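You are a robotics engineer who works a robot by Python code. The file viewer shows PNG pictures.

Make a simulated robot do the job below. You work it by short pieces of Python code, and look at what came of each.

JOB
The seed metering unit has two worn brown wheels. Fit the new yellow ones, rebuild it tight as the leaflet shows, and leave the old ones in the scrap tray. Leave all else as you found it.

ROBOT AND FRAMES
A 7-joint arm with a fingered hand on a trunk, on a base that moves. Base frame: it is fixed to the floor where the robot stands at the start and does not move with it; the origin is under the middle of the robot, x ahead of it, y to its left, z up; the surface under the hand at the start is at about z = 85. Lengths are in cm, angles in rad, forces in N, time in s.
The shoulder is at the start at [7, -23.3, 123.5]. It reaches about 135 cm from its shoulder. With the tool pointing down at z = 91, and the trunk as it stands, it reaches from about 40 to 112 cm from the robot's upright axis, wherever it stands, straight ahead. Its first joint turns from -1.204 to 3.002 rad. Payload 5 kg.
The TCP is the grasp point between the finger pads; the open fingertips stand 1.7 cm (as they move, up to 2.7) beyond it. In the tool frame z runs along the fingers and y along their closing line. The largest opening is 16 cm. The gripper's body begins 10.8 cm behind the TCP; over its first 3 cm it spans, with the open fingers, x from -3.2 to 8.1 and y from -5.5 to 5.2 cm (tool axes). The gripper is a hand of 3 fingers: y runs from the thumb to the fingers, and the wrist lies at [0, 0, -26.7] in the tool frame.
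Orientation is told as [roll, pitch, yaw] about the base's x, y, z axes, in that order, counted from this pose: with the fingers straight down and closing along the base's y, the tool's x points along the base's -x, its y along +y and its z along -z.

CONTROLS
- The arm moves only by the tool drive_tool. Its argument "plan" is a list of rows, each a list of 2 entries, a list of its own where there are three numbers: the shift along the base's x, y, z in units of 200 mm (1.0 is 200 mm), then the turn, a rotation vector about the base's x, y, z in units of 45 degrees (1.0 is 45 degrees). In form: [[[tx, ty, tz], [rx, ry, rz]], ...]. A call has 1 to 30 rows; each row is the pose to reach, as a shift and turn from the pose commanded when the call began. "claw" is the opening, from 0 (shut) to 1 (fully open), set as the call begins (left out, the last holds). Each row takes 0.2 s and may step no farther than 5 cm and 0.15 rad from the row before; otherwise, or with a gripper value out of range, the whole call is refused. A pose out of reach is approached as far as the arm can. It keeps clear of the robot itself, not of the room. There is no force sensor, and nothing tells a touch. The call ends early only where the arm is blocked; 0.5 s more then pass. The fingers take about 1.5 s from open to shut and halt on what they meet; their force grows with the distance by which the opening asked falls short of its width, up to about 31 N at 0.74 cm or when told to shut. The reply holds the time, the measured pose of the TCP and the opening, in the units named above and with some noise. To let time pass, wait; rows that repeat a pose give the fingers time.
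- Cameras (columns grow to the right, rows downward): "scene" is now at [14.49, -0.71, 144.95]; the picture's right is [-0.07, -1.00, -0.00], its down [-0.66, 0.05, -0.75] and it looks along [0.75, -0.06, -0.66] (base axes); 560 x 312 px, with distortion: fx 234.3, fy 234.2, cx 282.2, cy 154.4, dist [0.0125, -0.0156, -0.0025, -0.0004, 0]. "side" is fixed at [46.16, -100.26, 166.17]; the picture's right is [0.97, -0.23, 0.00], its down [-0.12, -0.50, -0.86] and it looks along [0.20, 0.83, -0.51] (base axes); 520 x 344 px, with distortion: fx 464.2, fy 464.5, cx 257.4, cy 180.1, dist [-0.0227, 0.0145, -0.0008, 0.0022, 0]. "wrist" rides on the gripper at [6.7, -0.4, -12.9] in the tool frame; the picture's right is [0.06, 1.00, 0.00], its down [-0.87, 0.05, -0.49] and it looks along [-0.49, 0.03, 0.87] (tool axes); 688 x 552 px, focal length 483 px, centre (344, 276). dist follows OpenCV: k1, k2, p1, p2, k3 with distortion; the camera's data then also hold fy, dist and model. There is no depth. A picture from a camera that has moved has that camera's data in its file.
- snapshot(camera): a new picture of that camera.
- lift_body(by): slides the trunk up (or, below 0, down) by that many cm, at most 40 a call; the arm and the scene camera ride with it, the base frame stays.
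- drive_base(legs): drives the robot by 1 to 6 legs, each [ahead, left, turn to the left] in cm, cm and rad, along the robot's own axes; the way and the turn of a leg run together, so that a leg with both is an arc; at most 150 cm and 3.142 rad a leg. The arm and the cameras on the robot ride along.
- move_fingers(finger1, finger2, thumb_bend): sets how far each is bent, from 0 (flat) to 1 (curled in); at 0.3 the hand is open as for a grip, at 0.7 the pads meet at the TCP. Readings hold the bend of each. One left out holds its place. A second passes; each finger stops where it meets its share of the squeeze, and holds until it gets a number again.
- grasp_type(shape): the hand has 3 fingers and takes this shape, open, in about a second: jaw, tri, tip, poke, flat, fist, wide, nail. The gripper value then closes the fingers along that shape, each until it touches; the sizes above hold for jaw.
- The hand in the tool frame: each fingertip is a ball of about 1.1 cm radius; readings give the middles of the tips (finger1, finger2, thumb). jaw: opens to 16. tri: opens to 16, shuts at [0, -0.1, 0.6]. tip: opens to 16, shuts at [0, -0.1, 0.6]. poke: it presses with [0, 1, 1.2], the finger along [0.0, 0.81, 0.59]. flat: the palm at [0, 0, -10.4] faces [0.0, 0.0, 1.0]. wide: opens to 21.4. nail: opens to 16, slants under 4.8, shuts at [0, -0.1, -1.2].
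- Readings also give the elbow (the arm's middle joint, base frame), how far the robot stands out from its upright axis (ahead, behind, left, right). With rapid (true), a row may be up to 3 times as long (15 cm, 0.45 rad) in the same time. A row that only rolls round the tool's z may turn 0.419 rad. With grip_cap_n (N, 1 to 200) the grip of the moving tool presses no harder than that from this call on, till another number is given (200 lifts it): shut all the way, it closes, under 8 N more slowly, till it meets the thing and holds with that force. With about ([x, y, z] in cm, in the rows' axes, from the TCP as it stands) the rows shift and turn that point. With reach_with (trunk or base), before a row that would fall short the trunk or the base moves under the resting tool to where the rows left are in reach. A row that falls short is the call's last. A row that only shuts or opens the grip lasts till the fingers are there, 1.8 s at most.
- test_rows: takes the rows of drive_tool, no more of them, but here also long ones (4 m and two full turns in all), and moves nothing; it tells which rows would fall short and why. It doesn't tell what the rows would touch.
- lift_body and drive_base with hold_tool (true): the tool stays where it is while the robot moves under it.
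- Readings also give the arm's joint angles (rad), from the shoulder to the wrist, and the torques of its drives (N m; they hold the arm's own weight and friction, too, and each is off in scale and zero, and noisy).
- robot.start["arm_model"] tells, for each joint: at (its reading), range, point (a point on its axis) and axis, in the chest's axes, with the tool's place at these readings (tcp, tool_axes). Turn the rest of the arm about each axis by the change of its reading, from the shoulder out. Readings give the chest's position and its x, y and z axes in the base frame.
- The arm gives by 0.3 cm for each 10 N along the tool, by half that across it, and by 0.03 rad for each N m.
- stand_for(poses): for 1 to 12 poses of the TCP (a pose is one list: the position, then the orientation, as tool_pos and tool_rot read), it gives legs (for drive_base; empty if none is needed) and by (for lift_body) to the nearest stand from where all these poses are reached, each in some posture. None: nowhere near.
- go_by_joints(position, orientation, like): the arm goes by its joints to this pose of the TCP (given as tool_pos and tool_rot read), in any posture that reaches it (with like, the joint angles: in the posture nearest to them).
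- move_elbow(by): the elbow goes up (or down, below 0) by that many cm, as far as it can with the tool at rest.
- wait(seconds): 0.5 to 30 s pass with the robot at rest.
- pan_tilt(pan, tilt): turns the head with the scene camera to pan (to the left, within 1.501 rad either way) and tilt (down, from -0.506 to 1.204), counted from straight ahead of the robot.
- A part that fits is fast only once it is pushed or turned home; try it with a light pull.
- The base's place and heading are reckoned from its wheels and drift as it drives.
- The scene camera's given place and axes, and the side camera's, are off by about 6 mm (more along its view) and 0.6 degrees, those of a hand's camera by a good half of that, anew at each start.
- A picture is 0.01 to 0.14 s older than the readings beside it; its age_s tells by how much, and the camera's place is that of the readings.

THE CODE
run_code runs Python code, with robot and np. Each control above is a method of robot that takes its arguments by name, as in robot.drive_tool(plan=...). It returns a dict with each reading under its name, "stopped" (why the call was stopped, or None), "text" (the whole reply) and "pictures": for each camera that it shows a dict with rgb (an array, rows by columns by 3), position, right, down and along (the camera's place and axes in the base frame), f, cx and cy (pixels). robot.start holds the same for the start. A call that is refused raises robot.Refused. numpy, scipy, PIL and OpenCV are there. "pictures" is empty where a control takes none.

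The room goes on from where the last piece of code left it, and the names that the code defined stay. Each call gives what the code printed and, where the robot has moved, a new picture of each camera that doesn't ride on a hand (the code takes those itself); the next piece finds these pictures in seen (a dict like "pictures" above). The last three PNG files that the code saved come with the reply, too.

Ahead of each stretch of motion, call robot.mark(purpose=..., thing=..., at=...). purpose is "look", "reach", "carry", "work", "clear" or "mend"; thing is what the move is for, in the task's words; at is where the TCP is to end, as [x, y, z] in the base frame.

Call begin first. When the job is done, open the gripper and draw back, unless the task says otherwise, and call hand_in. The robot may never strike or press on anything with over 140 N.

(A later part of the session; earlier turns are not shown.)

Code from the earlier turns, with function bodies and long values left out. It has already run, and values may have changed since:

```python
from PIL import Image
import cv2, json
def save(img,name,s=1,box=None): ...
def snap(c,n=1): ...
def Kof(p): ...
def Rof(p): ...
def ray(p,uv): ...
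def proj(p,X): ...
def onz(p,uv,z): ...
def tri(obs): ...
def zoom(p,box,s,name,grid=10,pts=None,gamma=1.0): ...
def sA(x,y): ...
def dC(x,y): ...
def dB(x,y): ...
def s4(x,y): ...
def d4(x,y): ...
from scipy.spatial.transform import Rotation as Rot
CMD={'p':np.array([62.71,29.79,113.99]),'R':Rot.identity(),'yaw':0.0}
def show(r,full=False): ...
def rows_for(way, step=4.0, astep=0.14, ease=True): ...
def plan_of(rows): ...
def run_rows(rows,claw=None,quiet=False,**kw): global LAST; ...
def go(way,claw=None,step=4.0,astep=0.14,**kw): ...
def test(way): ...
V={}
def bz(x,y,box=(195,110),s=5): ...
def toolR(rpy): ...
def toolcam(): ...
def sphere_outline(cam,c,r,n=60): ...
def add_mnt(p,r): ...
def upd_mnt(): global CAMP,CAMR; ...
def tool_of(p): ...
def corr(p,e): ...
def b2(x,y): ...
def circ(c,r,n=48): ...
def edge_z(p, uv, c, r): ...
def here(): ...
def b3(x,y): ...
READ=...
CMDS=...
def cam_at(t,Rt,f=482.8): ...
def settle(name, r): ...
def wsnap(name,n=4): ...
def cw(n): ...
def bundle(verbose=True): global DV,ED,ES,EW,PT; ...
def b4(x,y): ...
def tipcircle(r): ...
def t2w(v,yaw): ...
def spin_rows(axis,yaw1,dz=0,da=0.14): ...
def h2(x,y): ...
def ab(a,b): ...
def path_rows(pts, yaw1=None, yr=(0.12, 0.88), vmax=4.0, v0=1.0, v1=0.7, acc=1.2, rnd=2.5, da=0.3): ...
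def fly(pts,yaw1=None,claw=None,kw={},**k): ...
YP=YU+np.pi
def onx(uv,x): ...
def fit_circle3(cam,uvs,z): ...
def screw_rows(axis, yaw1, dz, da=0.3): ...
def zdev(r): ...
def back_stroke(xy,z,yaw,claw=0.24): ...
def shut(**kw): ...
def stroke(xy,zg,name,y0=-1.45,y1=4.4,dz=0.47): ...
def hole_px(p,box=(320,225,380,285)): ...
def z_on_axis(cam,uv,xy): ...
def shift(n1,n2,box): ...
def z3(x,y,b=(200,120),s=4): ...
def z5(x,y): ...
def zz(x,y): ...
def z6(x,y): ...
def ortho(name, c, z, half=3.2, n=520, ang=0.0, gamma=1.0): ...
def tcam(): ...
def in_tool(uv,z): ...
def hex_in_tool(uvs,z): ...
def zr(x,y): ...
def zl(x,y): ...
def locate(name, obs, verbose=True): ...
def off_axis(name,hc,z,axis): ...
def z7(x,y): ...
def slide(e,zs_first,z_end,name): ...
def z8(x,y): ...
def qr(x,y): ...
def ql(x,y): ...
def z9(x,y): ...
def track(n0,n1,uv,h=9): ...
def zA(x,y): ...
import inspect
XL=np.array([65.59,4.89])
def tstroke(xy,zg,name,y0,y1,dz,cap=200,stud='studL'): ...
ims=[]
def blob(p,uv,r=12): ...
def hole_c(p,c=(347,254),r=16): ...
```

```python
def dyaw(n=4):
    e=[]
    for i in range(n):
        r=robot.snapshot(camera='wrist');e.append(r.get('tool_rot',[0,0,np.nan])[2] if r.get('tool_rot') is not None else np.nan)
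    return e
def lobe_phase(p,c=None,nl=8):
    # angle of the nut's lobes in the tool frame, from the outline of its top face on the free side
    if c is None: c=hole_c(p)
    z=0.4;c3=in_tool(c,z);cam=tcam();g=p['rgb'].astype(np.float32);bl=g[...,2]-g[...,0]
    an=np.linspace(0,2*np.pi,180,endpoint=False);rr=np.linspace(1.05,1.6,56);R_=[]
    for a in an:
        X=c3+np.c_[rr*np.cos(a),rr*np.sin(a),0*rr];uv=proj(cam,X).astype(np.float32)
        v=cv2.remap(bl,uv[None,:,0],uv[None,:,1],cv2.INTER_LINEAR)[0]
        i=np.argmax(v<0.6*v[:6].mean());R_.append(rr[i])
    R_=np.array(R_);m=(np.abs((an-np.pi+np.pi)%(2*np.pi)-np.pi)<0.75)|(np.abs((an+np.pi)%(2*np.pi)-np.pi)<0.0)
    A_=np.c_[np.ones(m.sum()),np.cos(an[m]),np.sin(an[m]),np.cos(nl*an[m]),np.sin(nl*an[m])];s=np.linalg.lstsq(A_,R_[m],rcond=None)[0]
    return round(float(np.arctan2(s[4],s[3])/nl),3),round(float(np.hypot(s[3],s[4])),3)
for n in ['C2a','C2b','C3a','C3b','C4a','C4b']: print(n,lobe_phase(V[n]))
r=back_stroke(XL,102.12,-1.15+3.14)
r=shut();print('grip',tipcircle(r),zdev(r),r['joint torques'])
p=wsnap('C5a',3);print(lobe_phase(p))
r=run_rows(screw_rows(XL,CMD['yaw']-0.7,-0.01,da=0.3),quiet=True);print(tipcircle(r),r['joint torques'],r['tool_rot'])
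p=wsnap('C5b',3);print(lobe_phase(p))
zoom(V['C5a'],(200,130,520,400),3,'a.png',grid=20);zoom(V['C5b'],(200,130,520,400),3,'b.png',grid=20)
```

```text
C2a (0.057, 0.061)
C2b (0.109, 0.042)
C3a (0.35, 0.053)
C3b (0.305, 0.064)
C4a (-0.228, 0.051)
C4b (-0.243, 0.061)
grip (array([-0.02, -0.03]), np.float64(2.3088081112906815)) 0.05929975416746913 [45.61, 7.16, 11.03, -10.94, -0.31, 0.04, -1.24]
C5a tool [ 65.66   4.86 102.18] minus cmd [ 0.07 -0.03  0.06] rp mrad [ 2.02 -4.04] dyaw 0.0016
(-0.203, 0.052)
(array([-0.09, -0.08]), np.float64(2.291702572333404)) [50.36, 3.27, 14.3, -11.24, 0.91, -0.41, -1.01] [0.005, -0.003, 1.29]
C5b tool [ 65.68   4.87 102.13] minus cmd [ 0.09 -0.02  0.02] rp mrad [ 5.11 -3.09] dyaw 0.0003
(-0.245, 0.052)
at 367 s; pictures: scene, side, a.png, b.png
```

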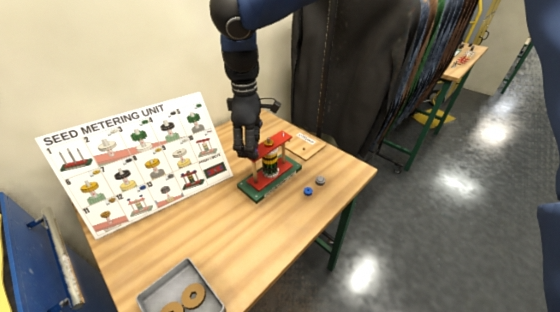

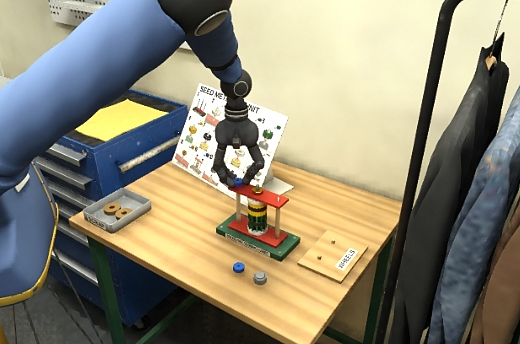

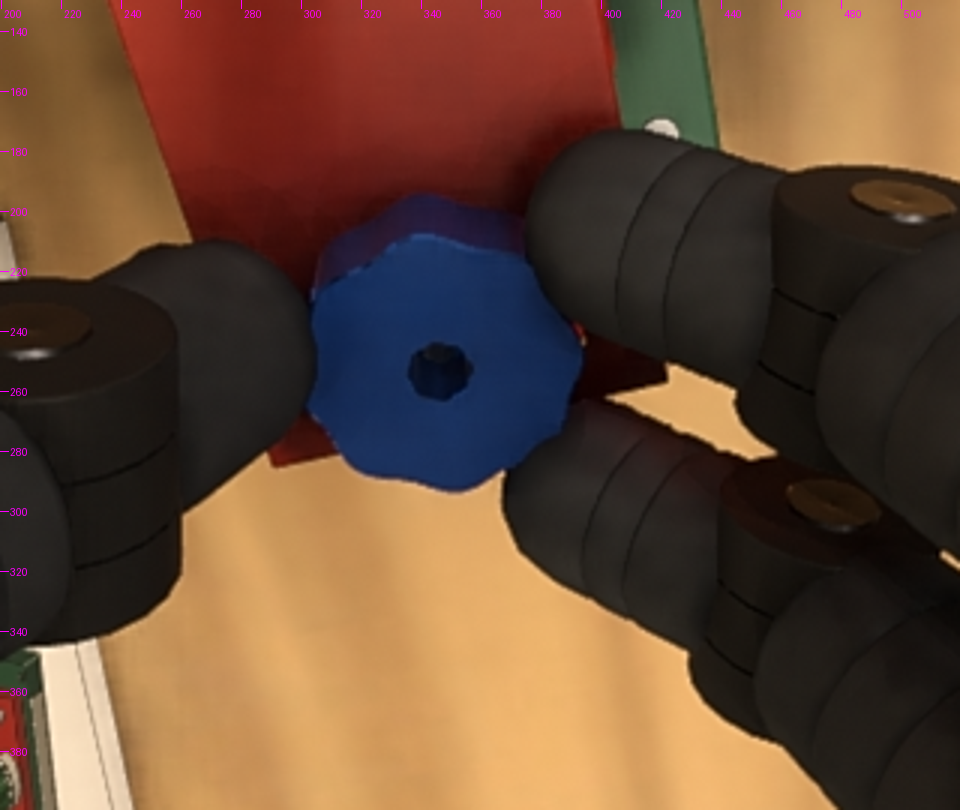

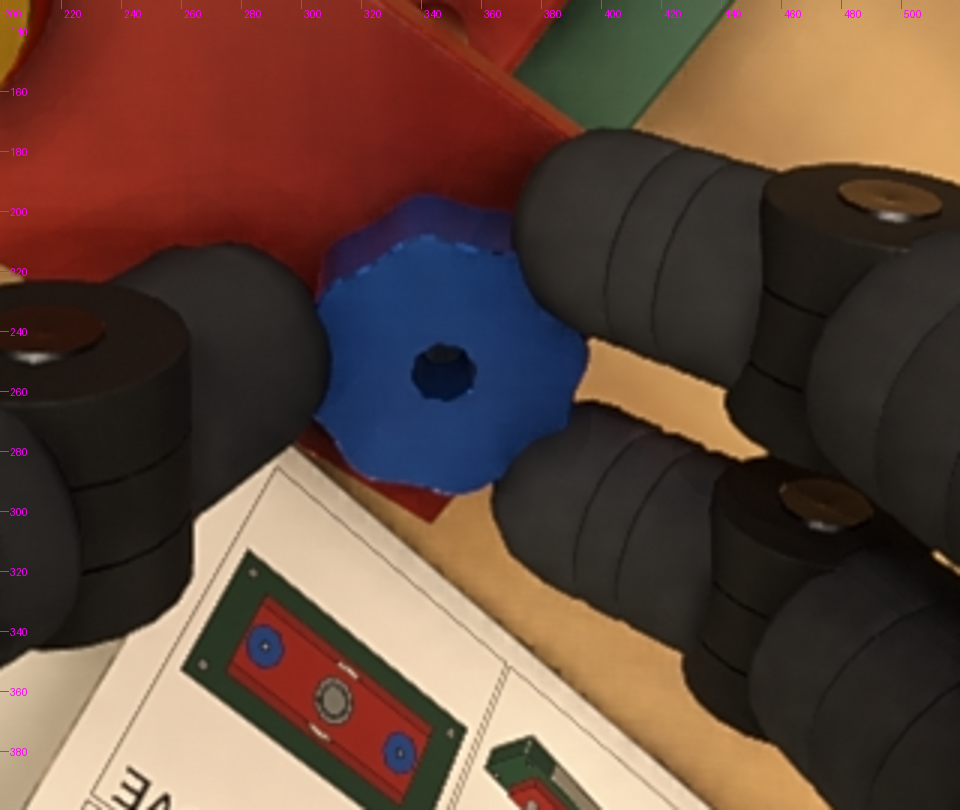

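```python
def feel(xy,name,step=0.6,ymin=-1.2,lim=0.012,ph0=None):
    k=0
    while CMD['yaw']-step>=ymin-1e-6:
        r=run_rows(screw_rows(xy,CMD['yaw']-step,-0.005,da=0.3),quiet=True)
        n=f'{name}{k}';k+=1;p=wsnap(n,3)
        e=Rot.from_matrix(p['Rt']@np.diag([-1.,1,-1])).as_euler('xyz');dy=(e[2]-CMD['yaw']+np.pi)%(2*np.pi)-np.pi
        ph=lobe_phase(p)[0]
        print('   yaw',round(CMD['yaw'],2),'ph',ph,tipcircle(r),'tq',r['joint torques'],r['stopped'])
        if ph0 is None: ph0=ph
        dph=(ph-ph0+np.pi/8)%(np.pi/4)-np.pi/8
        if r['stopped'] or dy>lim or abs(dph)>0.13: break
    return n
n=feel(XL,'C6_',ph0=-0.245)
zoom(V[n],(200,130,520,400),3,'a.png',grid=20)
```

```text
C6_0 tool [ 65.66   4.84 102.12] minus cmd [ 0.07 -0.05  0.01] rp mrad [0.96 0.78] dyaw 0.0004
   yaw 0.69 ph -0.271 (array([-0.09, -0.08]), np.float64(2.291702572333404)) tq [49.16, 5.69, 14.35, -11.55, 0.21, -0.5, -1.14] None
C6_1 tool [ 65.59   4.83 102.17] minus cmd [ 0.   -0.06  0.07] rp mrad [5.57 0.21] dyaw -0.0021
   yaw 0.09 ph -0.255 (array([-0.09, -0.08]), np.float64(2.291702572333404)) tq [50.85, 5.66, 17.78, -10.96, 0.29, -0.54, -0.96] None
C6_2 tool [ 65.6    4.89 102.14] minus cmd [ 0.01 -0.    0.05] rp mrad [-1.14  4.33] dyaw -0.0014
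   yaw -0.51 ph -0.268 (array([-0.09, -0.08]), np.float64(2.291702572333404)) tq [52.33, 5.5, 14.92, -9.41, -0.57, -0.48, -0.85] None
C6_3 tool [ 65.62   4.92 102.16] minus cmd [0.03 0.03 0.07] rp mrad [-3.76 -0.16] dyaw 0.0005
   yaw -1.11 ph -0.286 (array([-0.02, -0.11]), np.float64(2.262891972072146)) tq [49.37, 7.03, 16.31, -10.31, -0.21, -0.69, -1.08] None
at 373 s; pictures: scene, side, a.png
```

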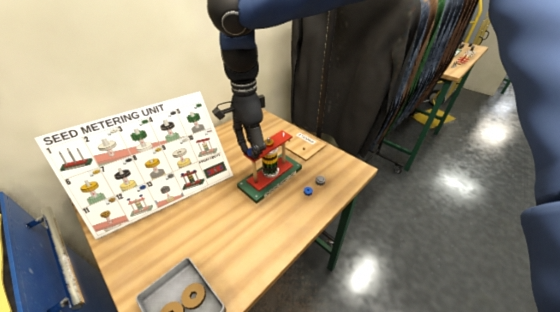

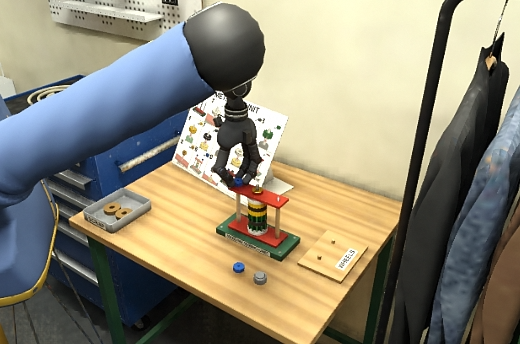

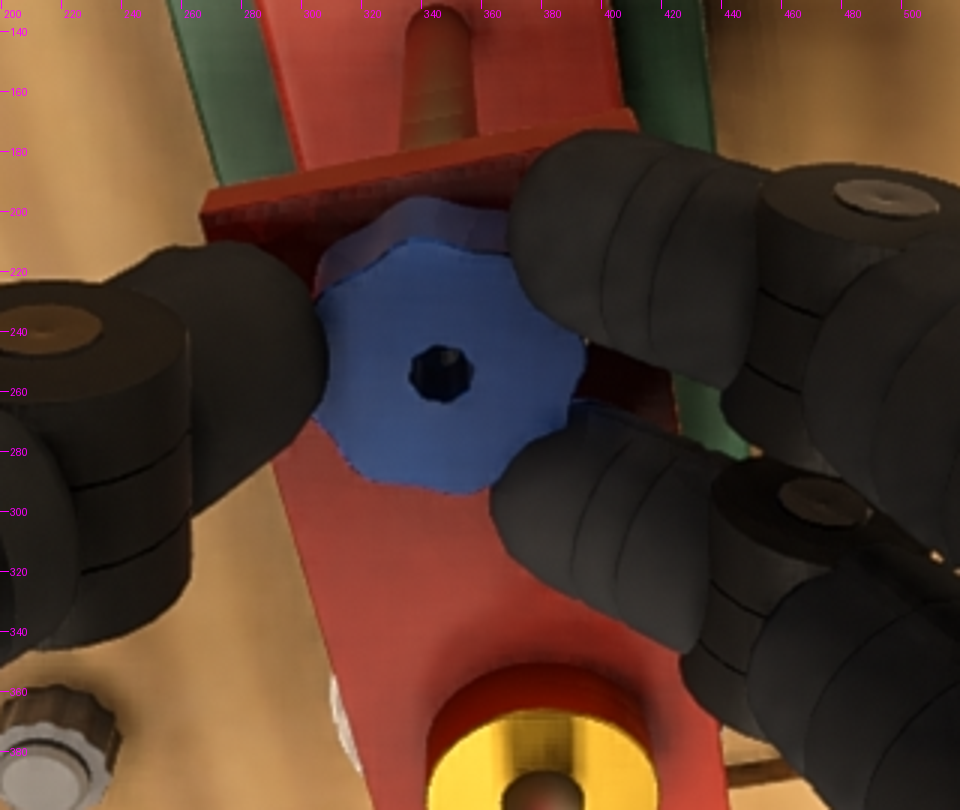

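```python
def nut_top(n,stud='studL',keys=('scrFL','scrBL'),c=(347,253)):
    cam=corr(V[n],EW);obs=[]
    for k in keys:
        obs.append((k,blob(V[n],proj(cam,np.array([PT[k]]))[0])))
    obs.append(('stud',blob(V[n],proj(cam,np.array([PT['stud']]))[0],10)))
    locate(n,obs,verbose=True)
    h=hole_c(V[n],c);z=z_on_axis(cw(n),h,PT[stud]);print(n,h.round(2),round(z,3));return z
p=wsnap('C7',8);nut_top('C7');nut_top('C6_3');nut_top('C4b');nut_top('g1')
ims=[]
for n in ['g1','C4b','C7']:
    g=V[n]['rgb'][230:280,322:372]
    g=(255*(g/255.)**0.5).astype(np.uint8)
    ims.append(cv2.resize(g,None,fx=9,fy=9,interpolation=cv2.INTER_CUBIC))
Image.fromarray(np.hstack(ims)).save('a.png')
```

```text
C7 tool [ 65.62   4.92 102.16] minus cmd [0.03 0.03 0.07] rp mrad [-3.76 -0.16] dyaw 0.0005
C7 true [ 65.65   4.93 102.18] dev [0.06 0.04 0.09] res [[0.1, 0.2], [0.1, -0.2], [-0.0, 0.1]]
C7 [346.57 254.08] 101.781
C6_3 true [ 65.65   4.93 102.18] dev [0.06 0.04 0.09] res [[0.1, 0.2], [0.1, -0.2], [-0.0, 0.1]]
C6_3 [346.56 254.09] 101.782
C4b true [ 65.63   4.86 102.22] dev [ 0.04 -0.03  0.16] res [[-0.2, 0.3], [-0.2, -0.3], [0.3, -0.1]]
C4b [348.15 252.83] 101.842
g1 true [ 65.67   4.83 102.34] dev [ 0.05 -0.07  0.17] res [[-0.2, 0.1], [-0.1, -0.4], [0.2, 0.2]]
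g1 [347.28 249.04] 101.812
at 373 s; pictures: a.png
```

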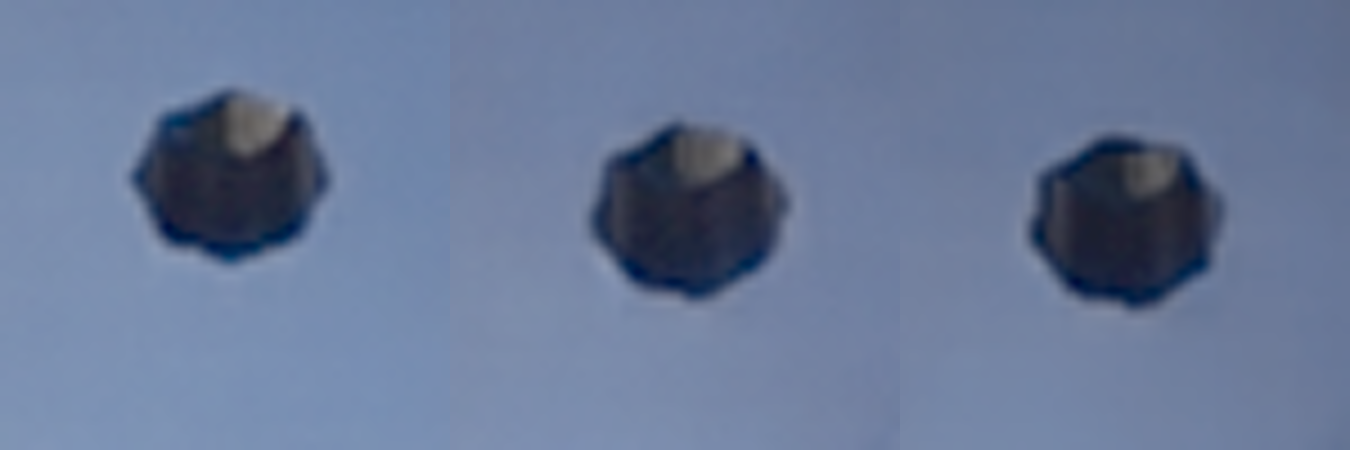

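```python
r=back_stroke(XL,102.15,CMD['yaw']+3.14)
r=shut();print('grip',tipcircle(r),zdev(r),r['joint torques'])
p=wsnap('C8a',3);ph=lobe_phase(p)[0];print(ph)
n=feel(XL,'C8_',step=0.6,ph0=ph)
zoom(V[n],(200,130,520,400),3,'a.png',grid=20)
```

```text
grip (array([ 0.05, -0.16]), np.float64(2.2833740678637526)) 0.1089961344161452 [46.26, 5.55, 12.32, -11.21, -0.15, -0.38, -0.88]
C8a tool [ 65.63   4.82 102.26] minus cmd [ 0.04 -0.07  0.11] rp mrad [ 6.32 -0.43] dyaw 0.0003
-0.286
C8_0 tool [ 65.59   4.86 102.25] minus cmd [ 0.   -0.03  0.11] rp mrad [ 0.39 -5.85] dyaw 0.0065
   yaw 1.43 ph -0.338 (array([ 0.03, -0.15]), np.float64(2.287866058388385)) tq [47.48, 7.52, 12.23, -10.17, -1.56, 0.03, -0.83] None
C8_1 tool [ 65.71   4.98 102.17] minus cmd [0.12 0.09 0.03] rp mrad [ 1.72 -0.22] dyaw 0.0061
   yaw 0.83 ph -0.352 (array([ 0.03, -0.15]), np.float64(2.287866058388385)) tq [48.33, 7.64, 13.33, -10.31, -0.14, -0.75, -0.68] None
C8_2 tool [ 65.62   4.82 102.2 ] minus cmd [ 0.03 -0.07  0.06] rp mrad [ 0.45 -0.37] dyaw 0.0085
   yaw 0.23 ph 0.212 (array([-0.17, -0.14]), np.float64(2.306432513164793)) tq [50.15, 6.87, 13.24, -13.2, -0.62, -1.78, -0.5] None
at 382 s; pictures: scene, side, a.png
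```

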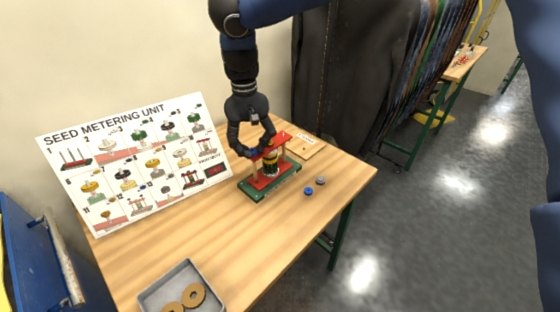

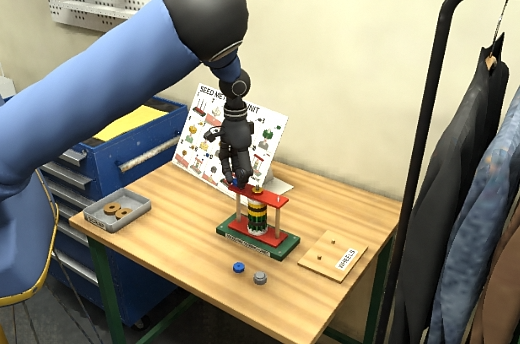

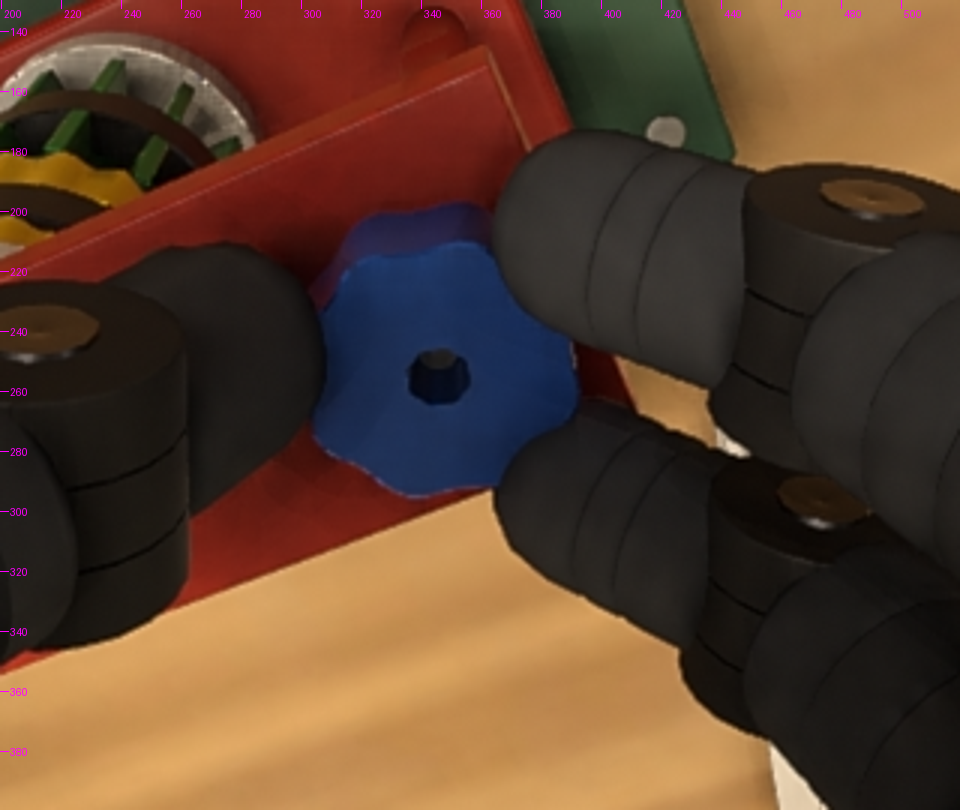

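```python
r=run_rows(screw_rows(XL,CMD['yaw']-0.35,0,da=0.2),quiet=True)
p=wsnap('C9',3);print(lobe_phase(p),tipcircle(r),r['joint torques'],r['fingertips'],r['stopped'])
zoom(V['C9'],(200,130,520,400),3,'a.png',grid=20)
```

```text
C9 tool [ 65.47   4.91 102.36] minus cmd [-0.12  0.02  0.23] rp mrad [3.76 1.43] dyaw 0.008
(0.099, 0.04) (array([-0.18, -0.14]), np.float64(2.308046973494181)) [49.88, 4.81, 15.54, -12.96, -0.81, -1.99, -0.65] [[1.6, 1.33, 0.53], [-1.47, 1.77, 0.71], [0.04, -2.44, 0.39]] None
at 383 s; pictures: scene, side, a.png
```

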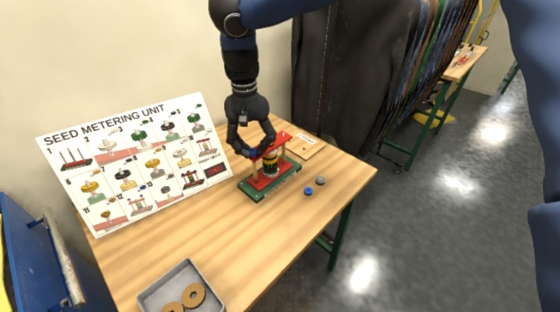

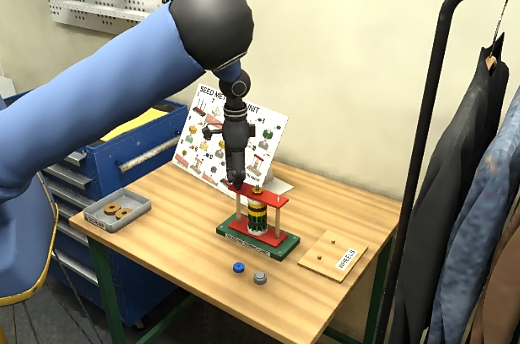

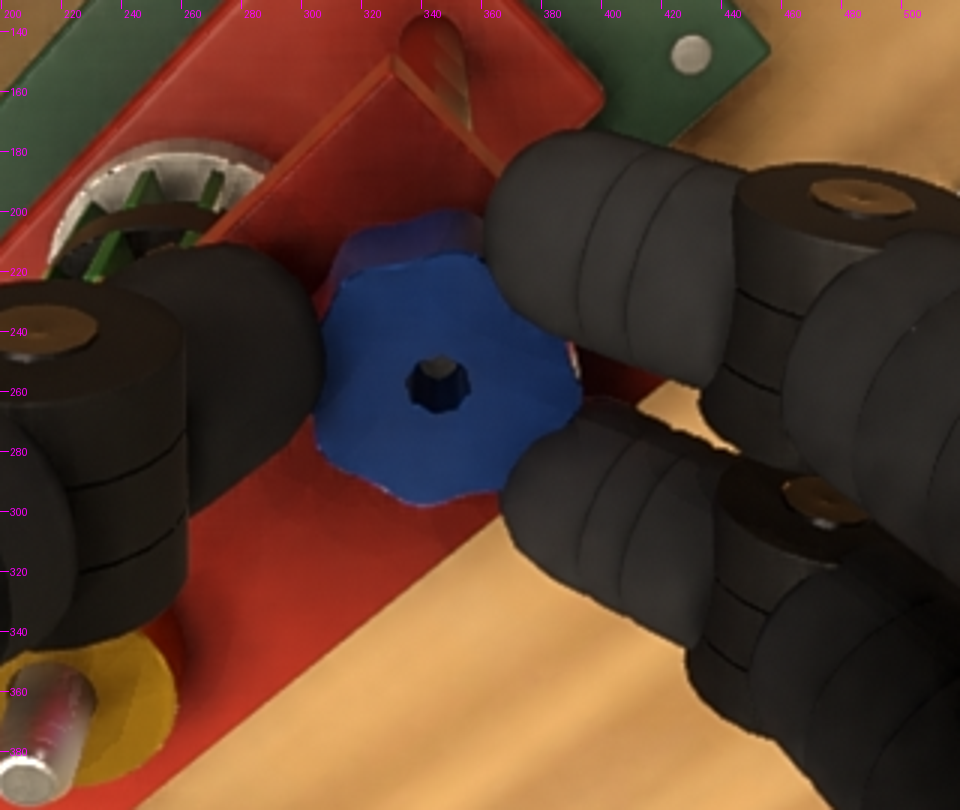

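```python
r=run_rows(screw_rows(XL,CMD['yaw']-0.4,0,da=0.2),quiet=True)
p=wsnap('C10',3);print(lobe_phase(p),tipcircle(r),r['joint torques'],r['fingertips'],r['stopped'])
zoom(V['C10'],(200,130,520,400),3,'a.png',grid=20)
```

```text
C10 tool [ 65.36   5.12 102.14] minus cmd [-0.23  0.23  0.01] rp mrad [2.69 2.12] dyaw 0.0153
(-0.16, 0.055) (array([-0.42, -0.04]), np.float64(2.274563858481269)) [51.55, 10.53, 11.61, -14.24, -3.33, -3.23, -0.27] [[1.55, 1.09, 0.47], [-1.47, 1.98, 0.72], [-0.03, -2.28, 0.47]] None
at 384 s; pictures: scene, side, a.png
```

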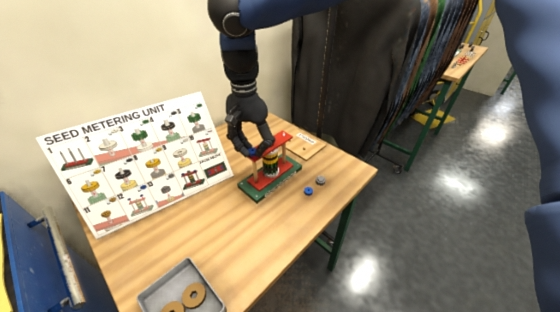

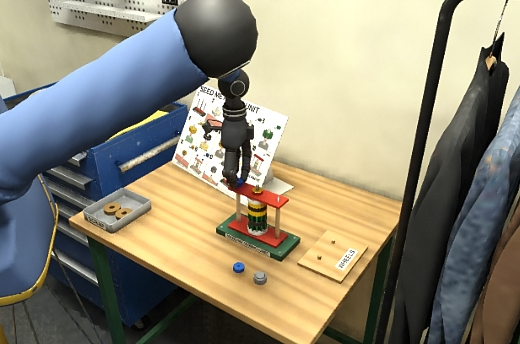

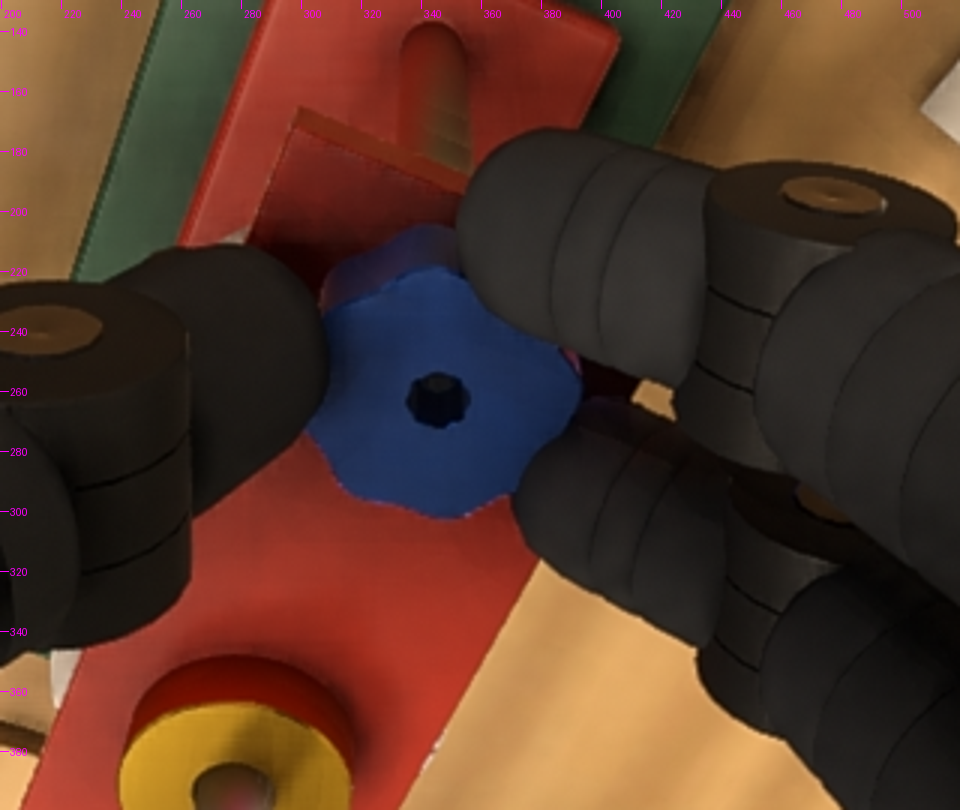

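```python
robot.mark(purpose='clear',thing='left blue nut',at=[65.6,4.9,106])
r=run_rows([(CMD['p'].copy(),CMD['yaw'])],claw=0.28,quiet=True)
p=wsnap('C11',4);zoom(p,(150,100,560,450),2.5,'a.png',grid=20)
ytool=np.array([-np.sin(YP),np.cos(YP)])
PK=np.r_[PT['pnR'][:2]-0.4*ytool-[0.05,0.1],86.92]
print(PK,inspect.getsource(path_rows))
```

```text
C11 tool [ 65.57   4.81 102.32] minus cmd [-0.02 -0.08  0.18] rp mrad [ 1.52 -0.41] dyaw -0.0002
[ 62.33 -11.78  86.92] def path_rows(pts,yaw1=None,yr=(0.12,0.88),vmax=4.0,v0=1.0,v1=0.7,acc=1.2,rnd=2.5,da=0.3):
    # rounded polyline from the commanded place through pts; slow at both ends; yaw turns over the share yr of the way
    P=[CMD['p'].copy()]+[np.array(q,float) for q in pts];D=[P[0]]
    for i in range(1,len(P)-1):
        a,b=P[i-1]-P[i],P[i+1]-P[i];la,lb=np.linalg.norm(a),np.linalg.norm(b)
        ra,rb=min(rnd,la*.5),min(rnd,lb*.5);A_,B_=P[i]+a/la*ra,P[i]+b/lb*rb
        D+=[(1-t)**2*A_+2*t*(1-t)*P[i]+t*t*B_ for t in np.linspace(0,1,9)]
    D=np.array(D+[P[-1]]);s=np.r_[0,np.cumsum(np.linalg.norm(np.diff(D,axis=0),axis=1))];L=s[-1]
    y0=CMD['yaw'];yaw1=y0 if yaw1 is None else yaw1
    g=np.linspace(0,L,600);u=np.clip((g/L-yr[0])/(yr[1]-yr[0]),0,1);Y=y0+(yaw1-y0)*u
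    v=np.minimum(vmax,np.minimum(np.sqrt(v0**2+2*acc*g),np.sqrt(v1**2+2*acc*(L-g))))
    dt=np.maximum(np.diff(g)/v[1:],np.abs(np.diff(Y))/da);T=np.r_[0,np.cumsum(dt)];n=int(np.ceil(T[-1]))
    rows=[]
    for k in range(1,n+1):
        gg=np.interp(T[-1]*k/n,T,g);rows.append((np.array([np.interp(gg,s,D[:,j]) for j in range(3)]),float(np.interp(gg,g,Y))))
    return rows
at 385 s; pictures: scene, side, a.png
```

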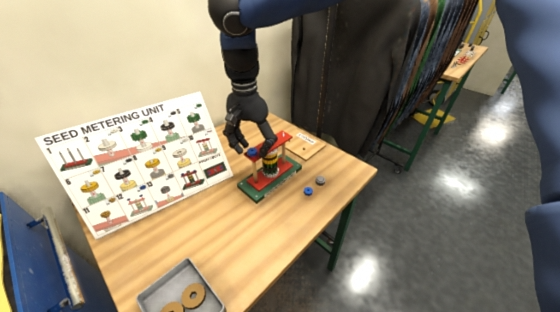

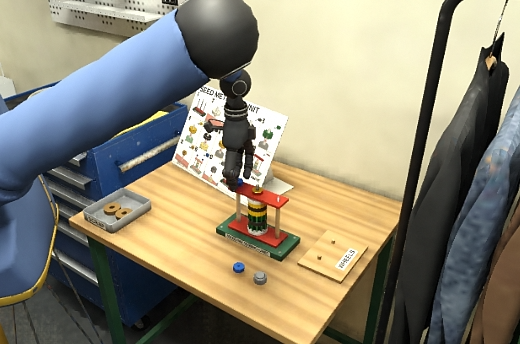

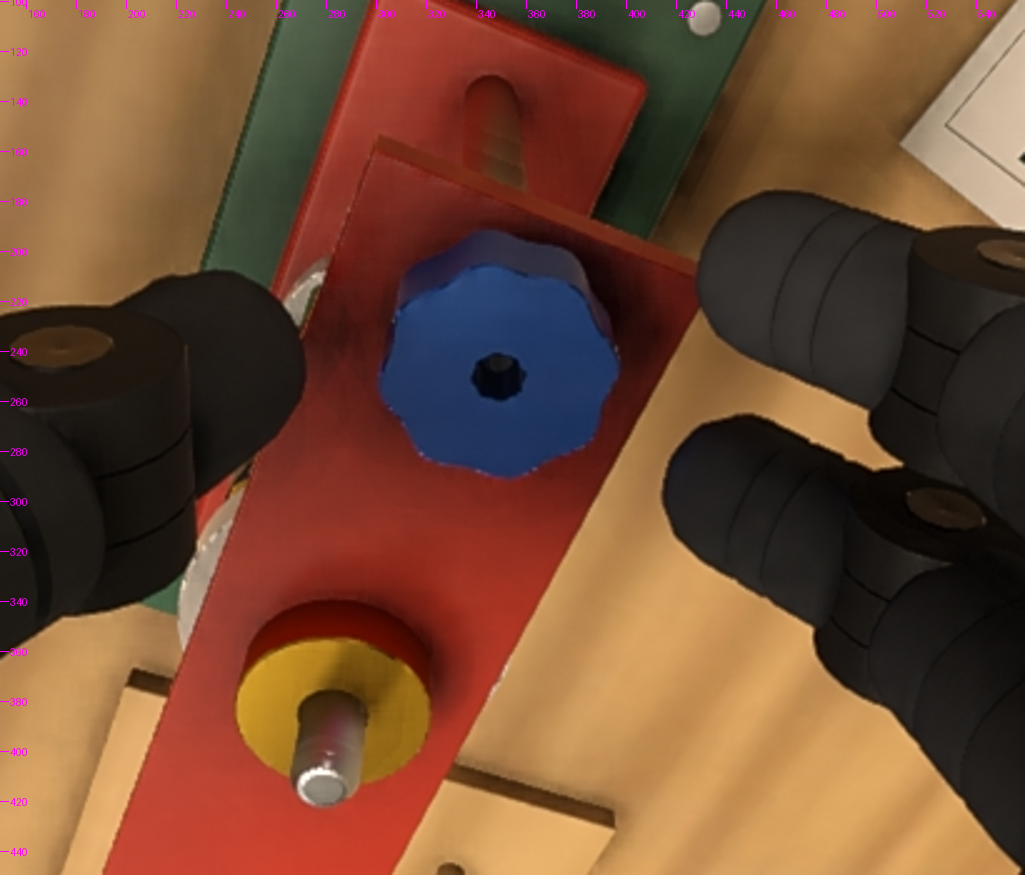

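```python
print(lobe_phase(V['C11'],hole_c(V['C11'],(349,250))),lobe_phase(V['C10'],hole_c(V['C10'],(346,263))))
cam=corr(V['C11'],EW)
print([(k,proj(cam,np.array([PT[k]]))[0].round(0)) for k in ['scrFL','scrBL','stud','studR','scrBR','scrFR']])
nut_top('C11',c=(349,250))
```

```text
(-0.18, 0.051) (-0.156, 0.055)
[('scrFL', array([303.,  51.])), ('scrBL', array([432., 107.])), ('stud', array([279., 416.])), ('studR', array([236., 491.])), ('scrBR', array([310., 363.])), ('scrFR', array([209., 332.]))]
C11 true [ 65.64   4.84 102.39] dev [ 0.05 -0.05  0.25] res [[-0.3, -0.1], [-0.2, -0.2], [0.6, 0.5]]
C11 [348.79 250.25] 101.809
at 385 s; pictures: none, as the robot has not moved
```

```python
robot.mark(purpose='reach',thing='right blue nut',at=[62.35,-11.7,87.0])
r=fly([(65.59,4.89,106.3),(62.8,-8.0,106.3),(PK[0],PK[1],99),(PK[0],PK[1],90.5)],YP,claw=0.28,yr=(0.12,0.85),da=0.148,v1=1.2,kw=dict(quiet=False))
p=wsnap('D1',4);zoom(p,(0,0,688,552),1.5,'a.png',grid=50,pts=proj(corr(p,EW),np.array([PT['pnR']])))
```

```text
t 390.3 pos [62.35, -11.54, 90.74] rot [0.001, -0.004, 2.296] w 4.58 stop None | cmd [ 62.33 -11.78  90.5 ] 2.297
   tips [[1.55, 3.31, 0.62], [-1.51, 3.34, 0.71], [0.04, -3.49, 0.37]] q [2.117, 0.496, -2.208, 2.159, -1.023, 0.208, -0.731]
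D1 tool [ 62.44 -11.53  90.78] minus cmd [0.11 0.25 0.28] rp mrad [ 1.42 -3.6 ] dyaw -0.0001
at 390 s; pictures: scene, side, a.png
```

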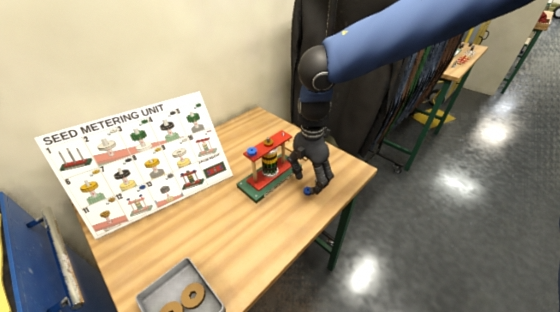

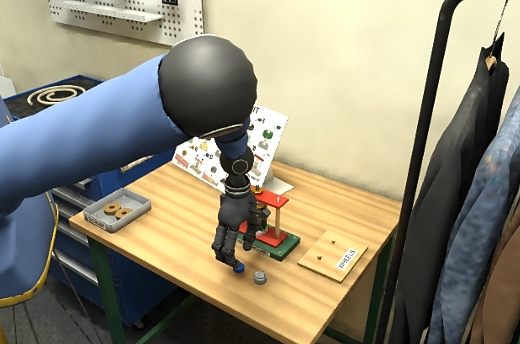

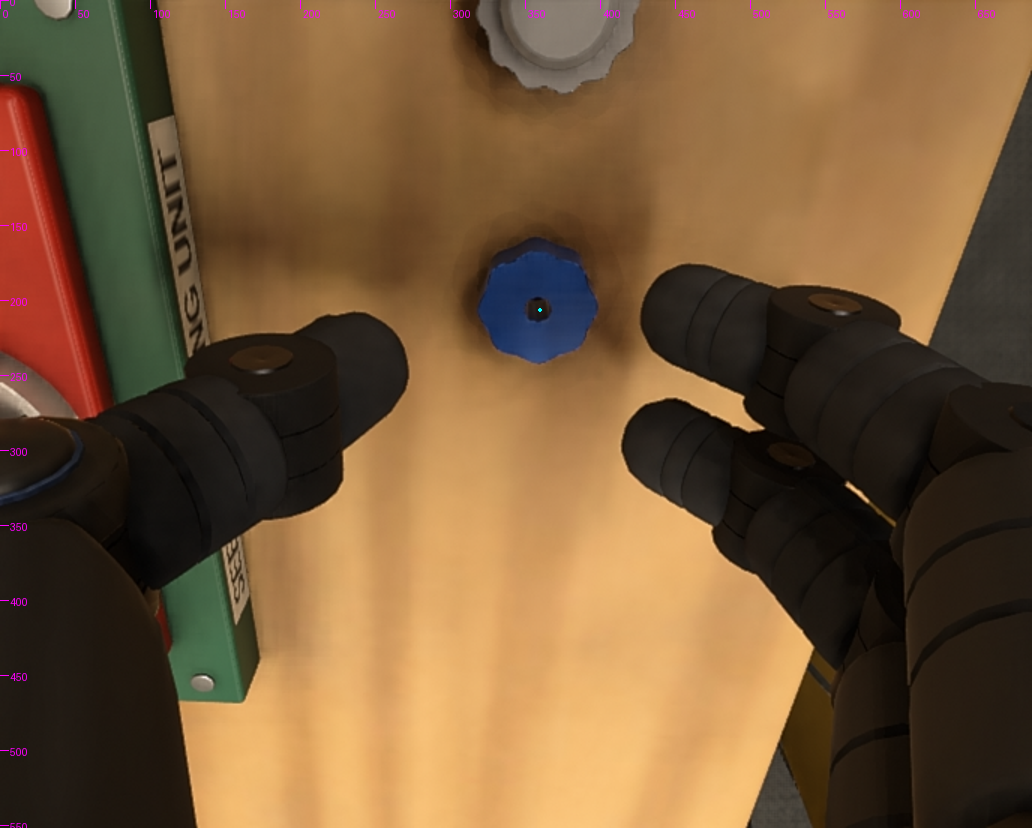

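```python
print(onz(corr(V['D1'],EW),(358.5,205.5),86.68), 'cap',onz(corr(V['D1'],EW),(370,12),87.36))
PK[:2]+=[-0.05,-0.1]
r=fly([PK],v0=1.2,v1=0.6,kw=dict(quiet=True))
r=shut(grip_cap_n=20);print(tipcircle(r),zdev(r));show(r)
p=wsnap('D2',3);h=hole_c(p,(361,256));print(h,in_tool(h,p['t'][2]-86.68))
zoom(p,(200,130,520,400),3,'a.png',grid=20)
```

```text
[ 62.15 -11.95  86.68] cap [ 66.46 -16.54  87.36]
(array([0.  , 0.21]), np.float64(2.328860677176345)) 0.23815769960894784
t 392.8 pos [62.3, -11.83, 87.1] rot [0.001, -0.004, 2.296] w 1.82 stop None | cmd [ 62.28 -11.88  86.92] 2.297
   tips [[1.5, 1.99, 0.62], [-1.51, 1.98, 0.66], [-0.07, -2.12, 0.56]] q [2.061, 0.492, -2.225, 2.15, -1.009, 0.148, -0.738]
D2 tool [ 62.36 -11.75  87.16] minus cmd [0.08 0.13 0.24] rp mrad [ 0.79 -3.94] dyaw 0.0001
[355.52 252.65] [-0.01  0.3   0.48]
at 393 s; pictures: scene, side, a.png
```

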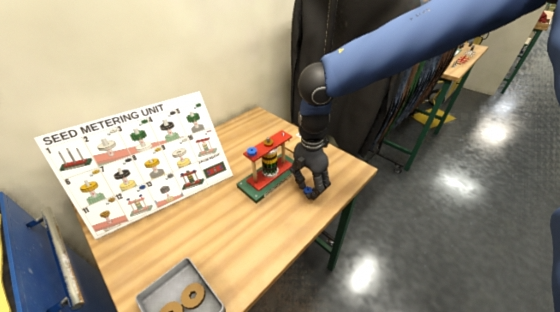

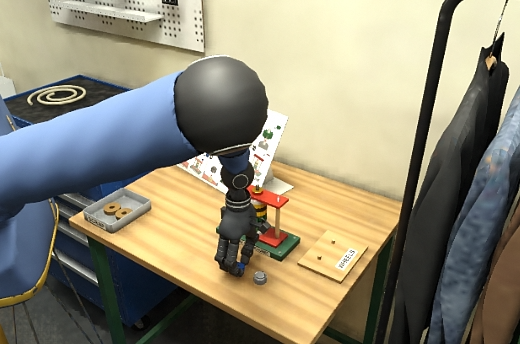

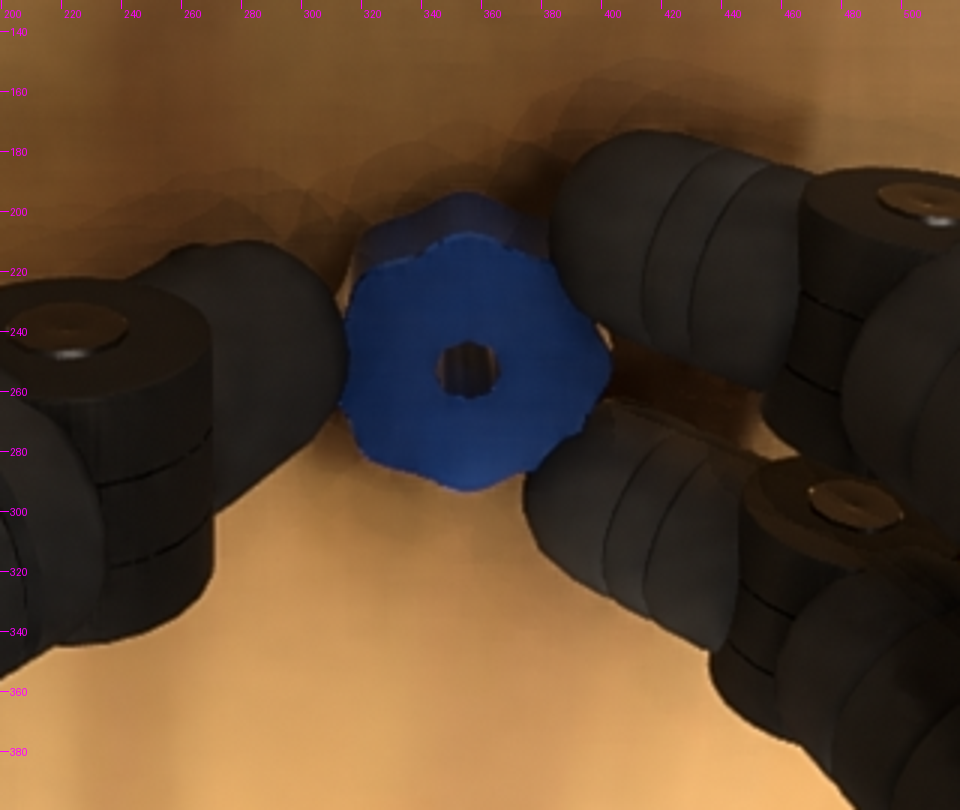

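```python
hc=np.array([-0.01,0.30]);Y0=4.35
tgt=PT['studR'][:2]-np.array(t2w([hc[0],hc[1],0],Y0))[:2]-[0.05,0.05]
print(tgt)
robot.mark(purpose='carry',thing='right blue nut',at=[float(tgt[0]),float(tgt[1]),102.6])
r=fly([(62.28,-11.88,99),(65,-10.5,107.5),(tgt[0],tgt[1],108.5),(tgt[0],tgt[1],107)],Y0,yr=(0.35,0.95),da=0.148,v0=0.8,v1=0.8,rnd=3,kw=dict(quiet=False))
p=wsnap('D3',6)
ks=['studR','stud','scrFR','scrBR','plFR','plBR']
uv=proj(corr(p,EW),np.array([PT[k] for k in ks]));print(dict(zip(ks,uv.round(1).tolist())))
zoom(p,(0,0,688,552),1.5,'a.png',grid=50,pts=uv)
print(hole_c(p,(356,253)))
```

```text
[73.94 -4.73]
t 397.3 pos [73.88, -4.73, 107.2] rot [0.004, -0.001, -1.936] w 1.84 stop None | cmd [ 73.94  -4.73 107.  ] 4.35
   tips [[1.56, 1.92, 0.6], [-1.51, 1.86, 0.66], [-0.07, -2.12, 0.56]] q [2.356, 0.284, -2.288, 1.843, -0.944, 0.599, -2.869]
D3 tool [ 73.86  -4.76 107.23] minus cmd [-0.07 -0.04  0.23] rp mrad [ 4.25 -1.51] dyaw -0.0037
{'studR': [353.9, 188.2], 'stud': [194.6, 109.5], 'scrFR': [360.7, 189.0], 'scrBR': [423.7, 91.5], 'plFR': [357.7, 240.9], 'plBR': [418.7, 152.5]}
[356.31 253.14]
at 397 s; pictures: scene, side, a.png
```

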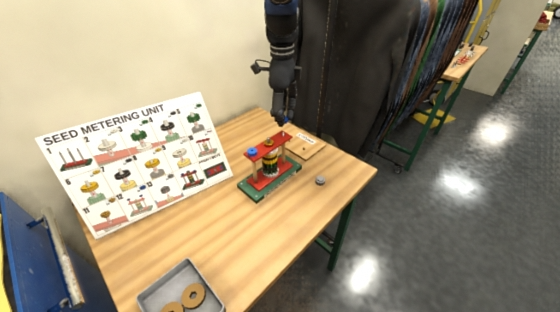

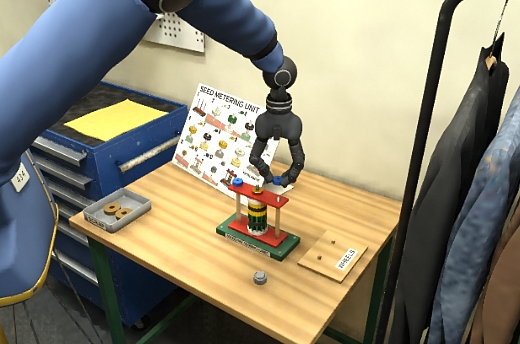

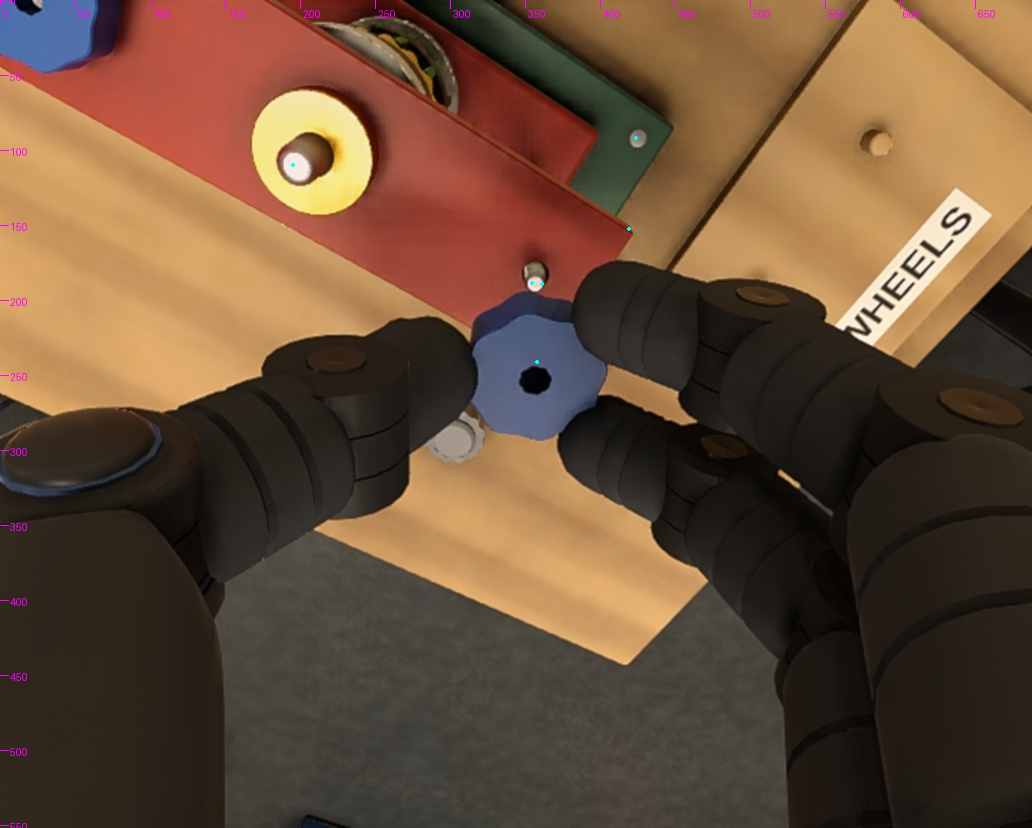

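```python
p=V['D3']
obs=[('studR',blob(p,(356,188.5),8)),('stud',blob(p,(197,111),12)),('scrBR',blob(p,(425,92),10))]
print(obs)
locate('D3',obs)
h=hole_c(p,(356,253));hc3=in_tool(h,0.46);print(hc3)
print('off',off_axis('D3',hc3,2.05,PT['studR']), 'studR seen',onz(cw('D3'),obs[0][1],101.22))
zoom(p,(300,150,410,300),7,'a.png',grid=10,pts=[obs[0][1],h])
zoom(p,(160,70,250,150),7,'b.png',grid=10,pts=[obs[1][1]])
```

```text
[('studR', array([356.35, 188.82])), ('stud', array([197.35, 110.79])), ('scrBR', array([424.9 ,  92.01]))]
D3 true [ 73.79  -4.71 107.24] dev [-0.14  0.02  0.24] res [[-0.3, 0.1], [-0.1, -0.2], [0.1, 0.1]]
[-0.01  0.33  0.46]
off [0.16 0.05] studR seen [ 74.28  -4.79 101.22]
at 397 s; pictures: a.png, b.png
```

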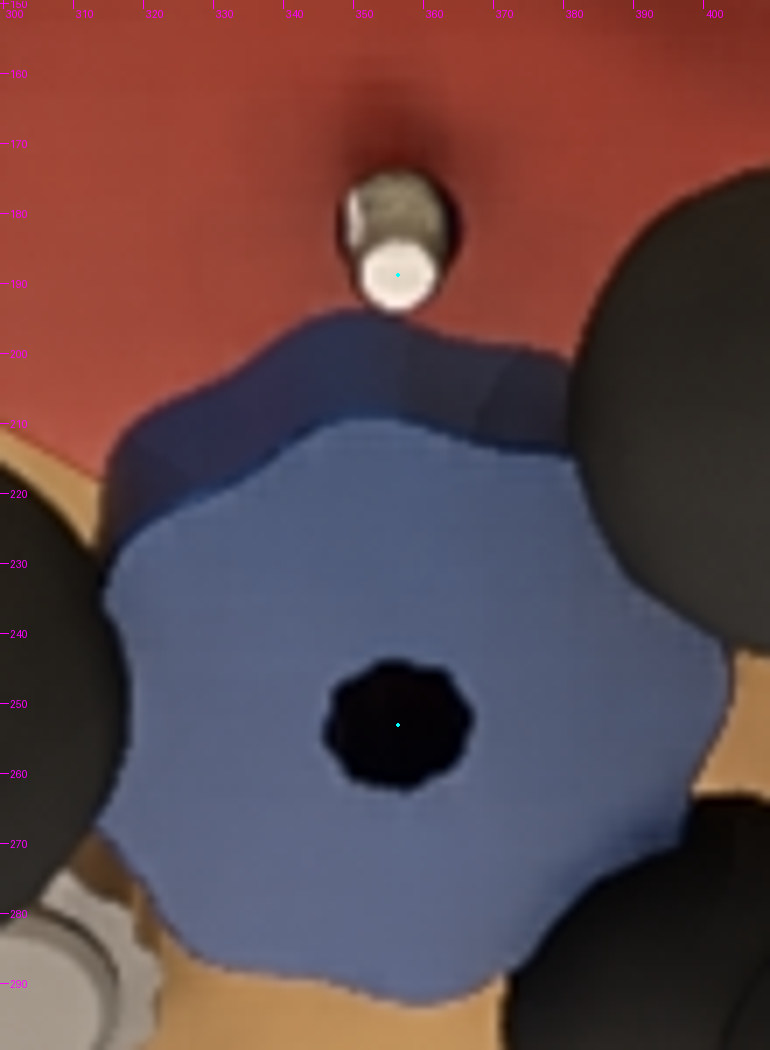

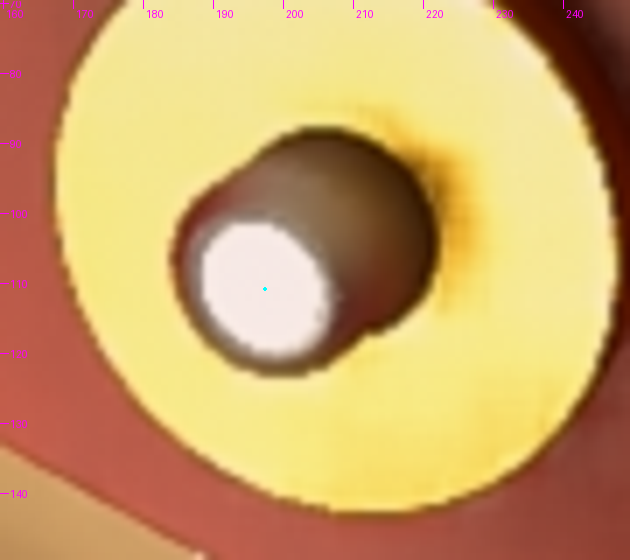

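```python
q=CMD['p'].copy();q[:2]+=[0.16,0.05];q[2]=103.45
r=fly([q],v0=1.0,v1=0.5,kw=dict(quiet=True))
p=wsnap('D4',6)
cam=corr(p,EW);ks=['stud','scrBR']
obs=[(k,blob(p,proj(cam,np.array([PT[k]]))[0]+[2,1],14 if k=='stud' else 11)) for k in ks];print(obs)
locate('D4',obs)
h=hole_c(p,(356,253));hc3=in_tool(h,0.46);print(hc3)
print('off',off_axis('D4',hc3,2.05,PT['studR']))
zoom(p,(100,50,500,350),2.5,'a.png',grid=20,pts=[o[1] for o in obs])
```

```text
D4 tool [ 74.09  -4.69 103.65] minus cmd [-0.   -0.02  0.2 ] rp mrad [ 0.33 -0.41] dyaw 0.0044
[('stud', array([157.38, 137.43])), ('scrBR', array([430.75, 104.89]))]
D4 true [ 74.07  -4.68 103.68] dev [-0.03 -0.    0.23] res [[-0.2, -0.1], [0.2, 0.1]]
[-0.01  0.33  0.46]
off [-0.11  0.02]
at 398 s; pictures: scene, side, a.png
```

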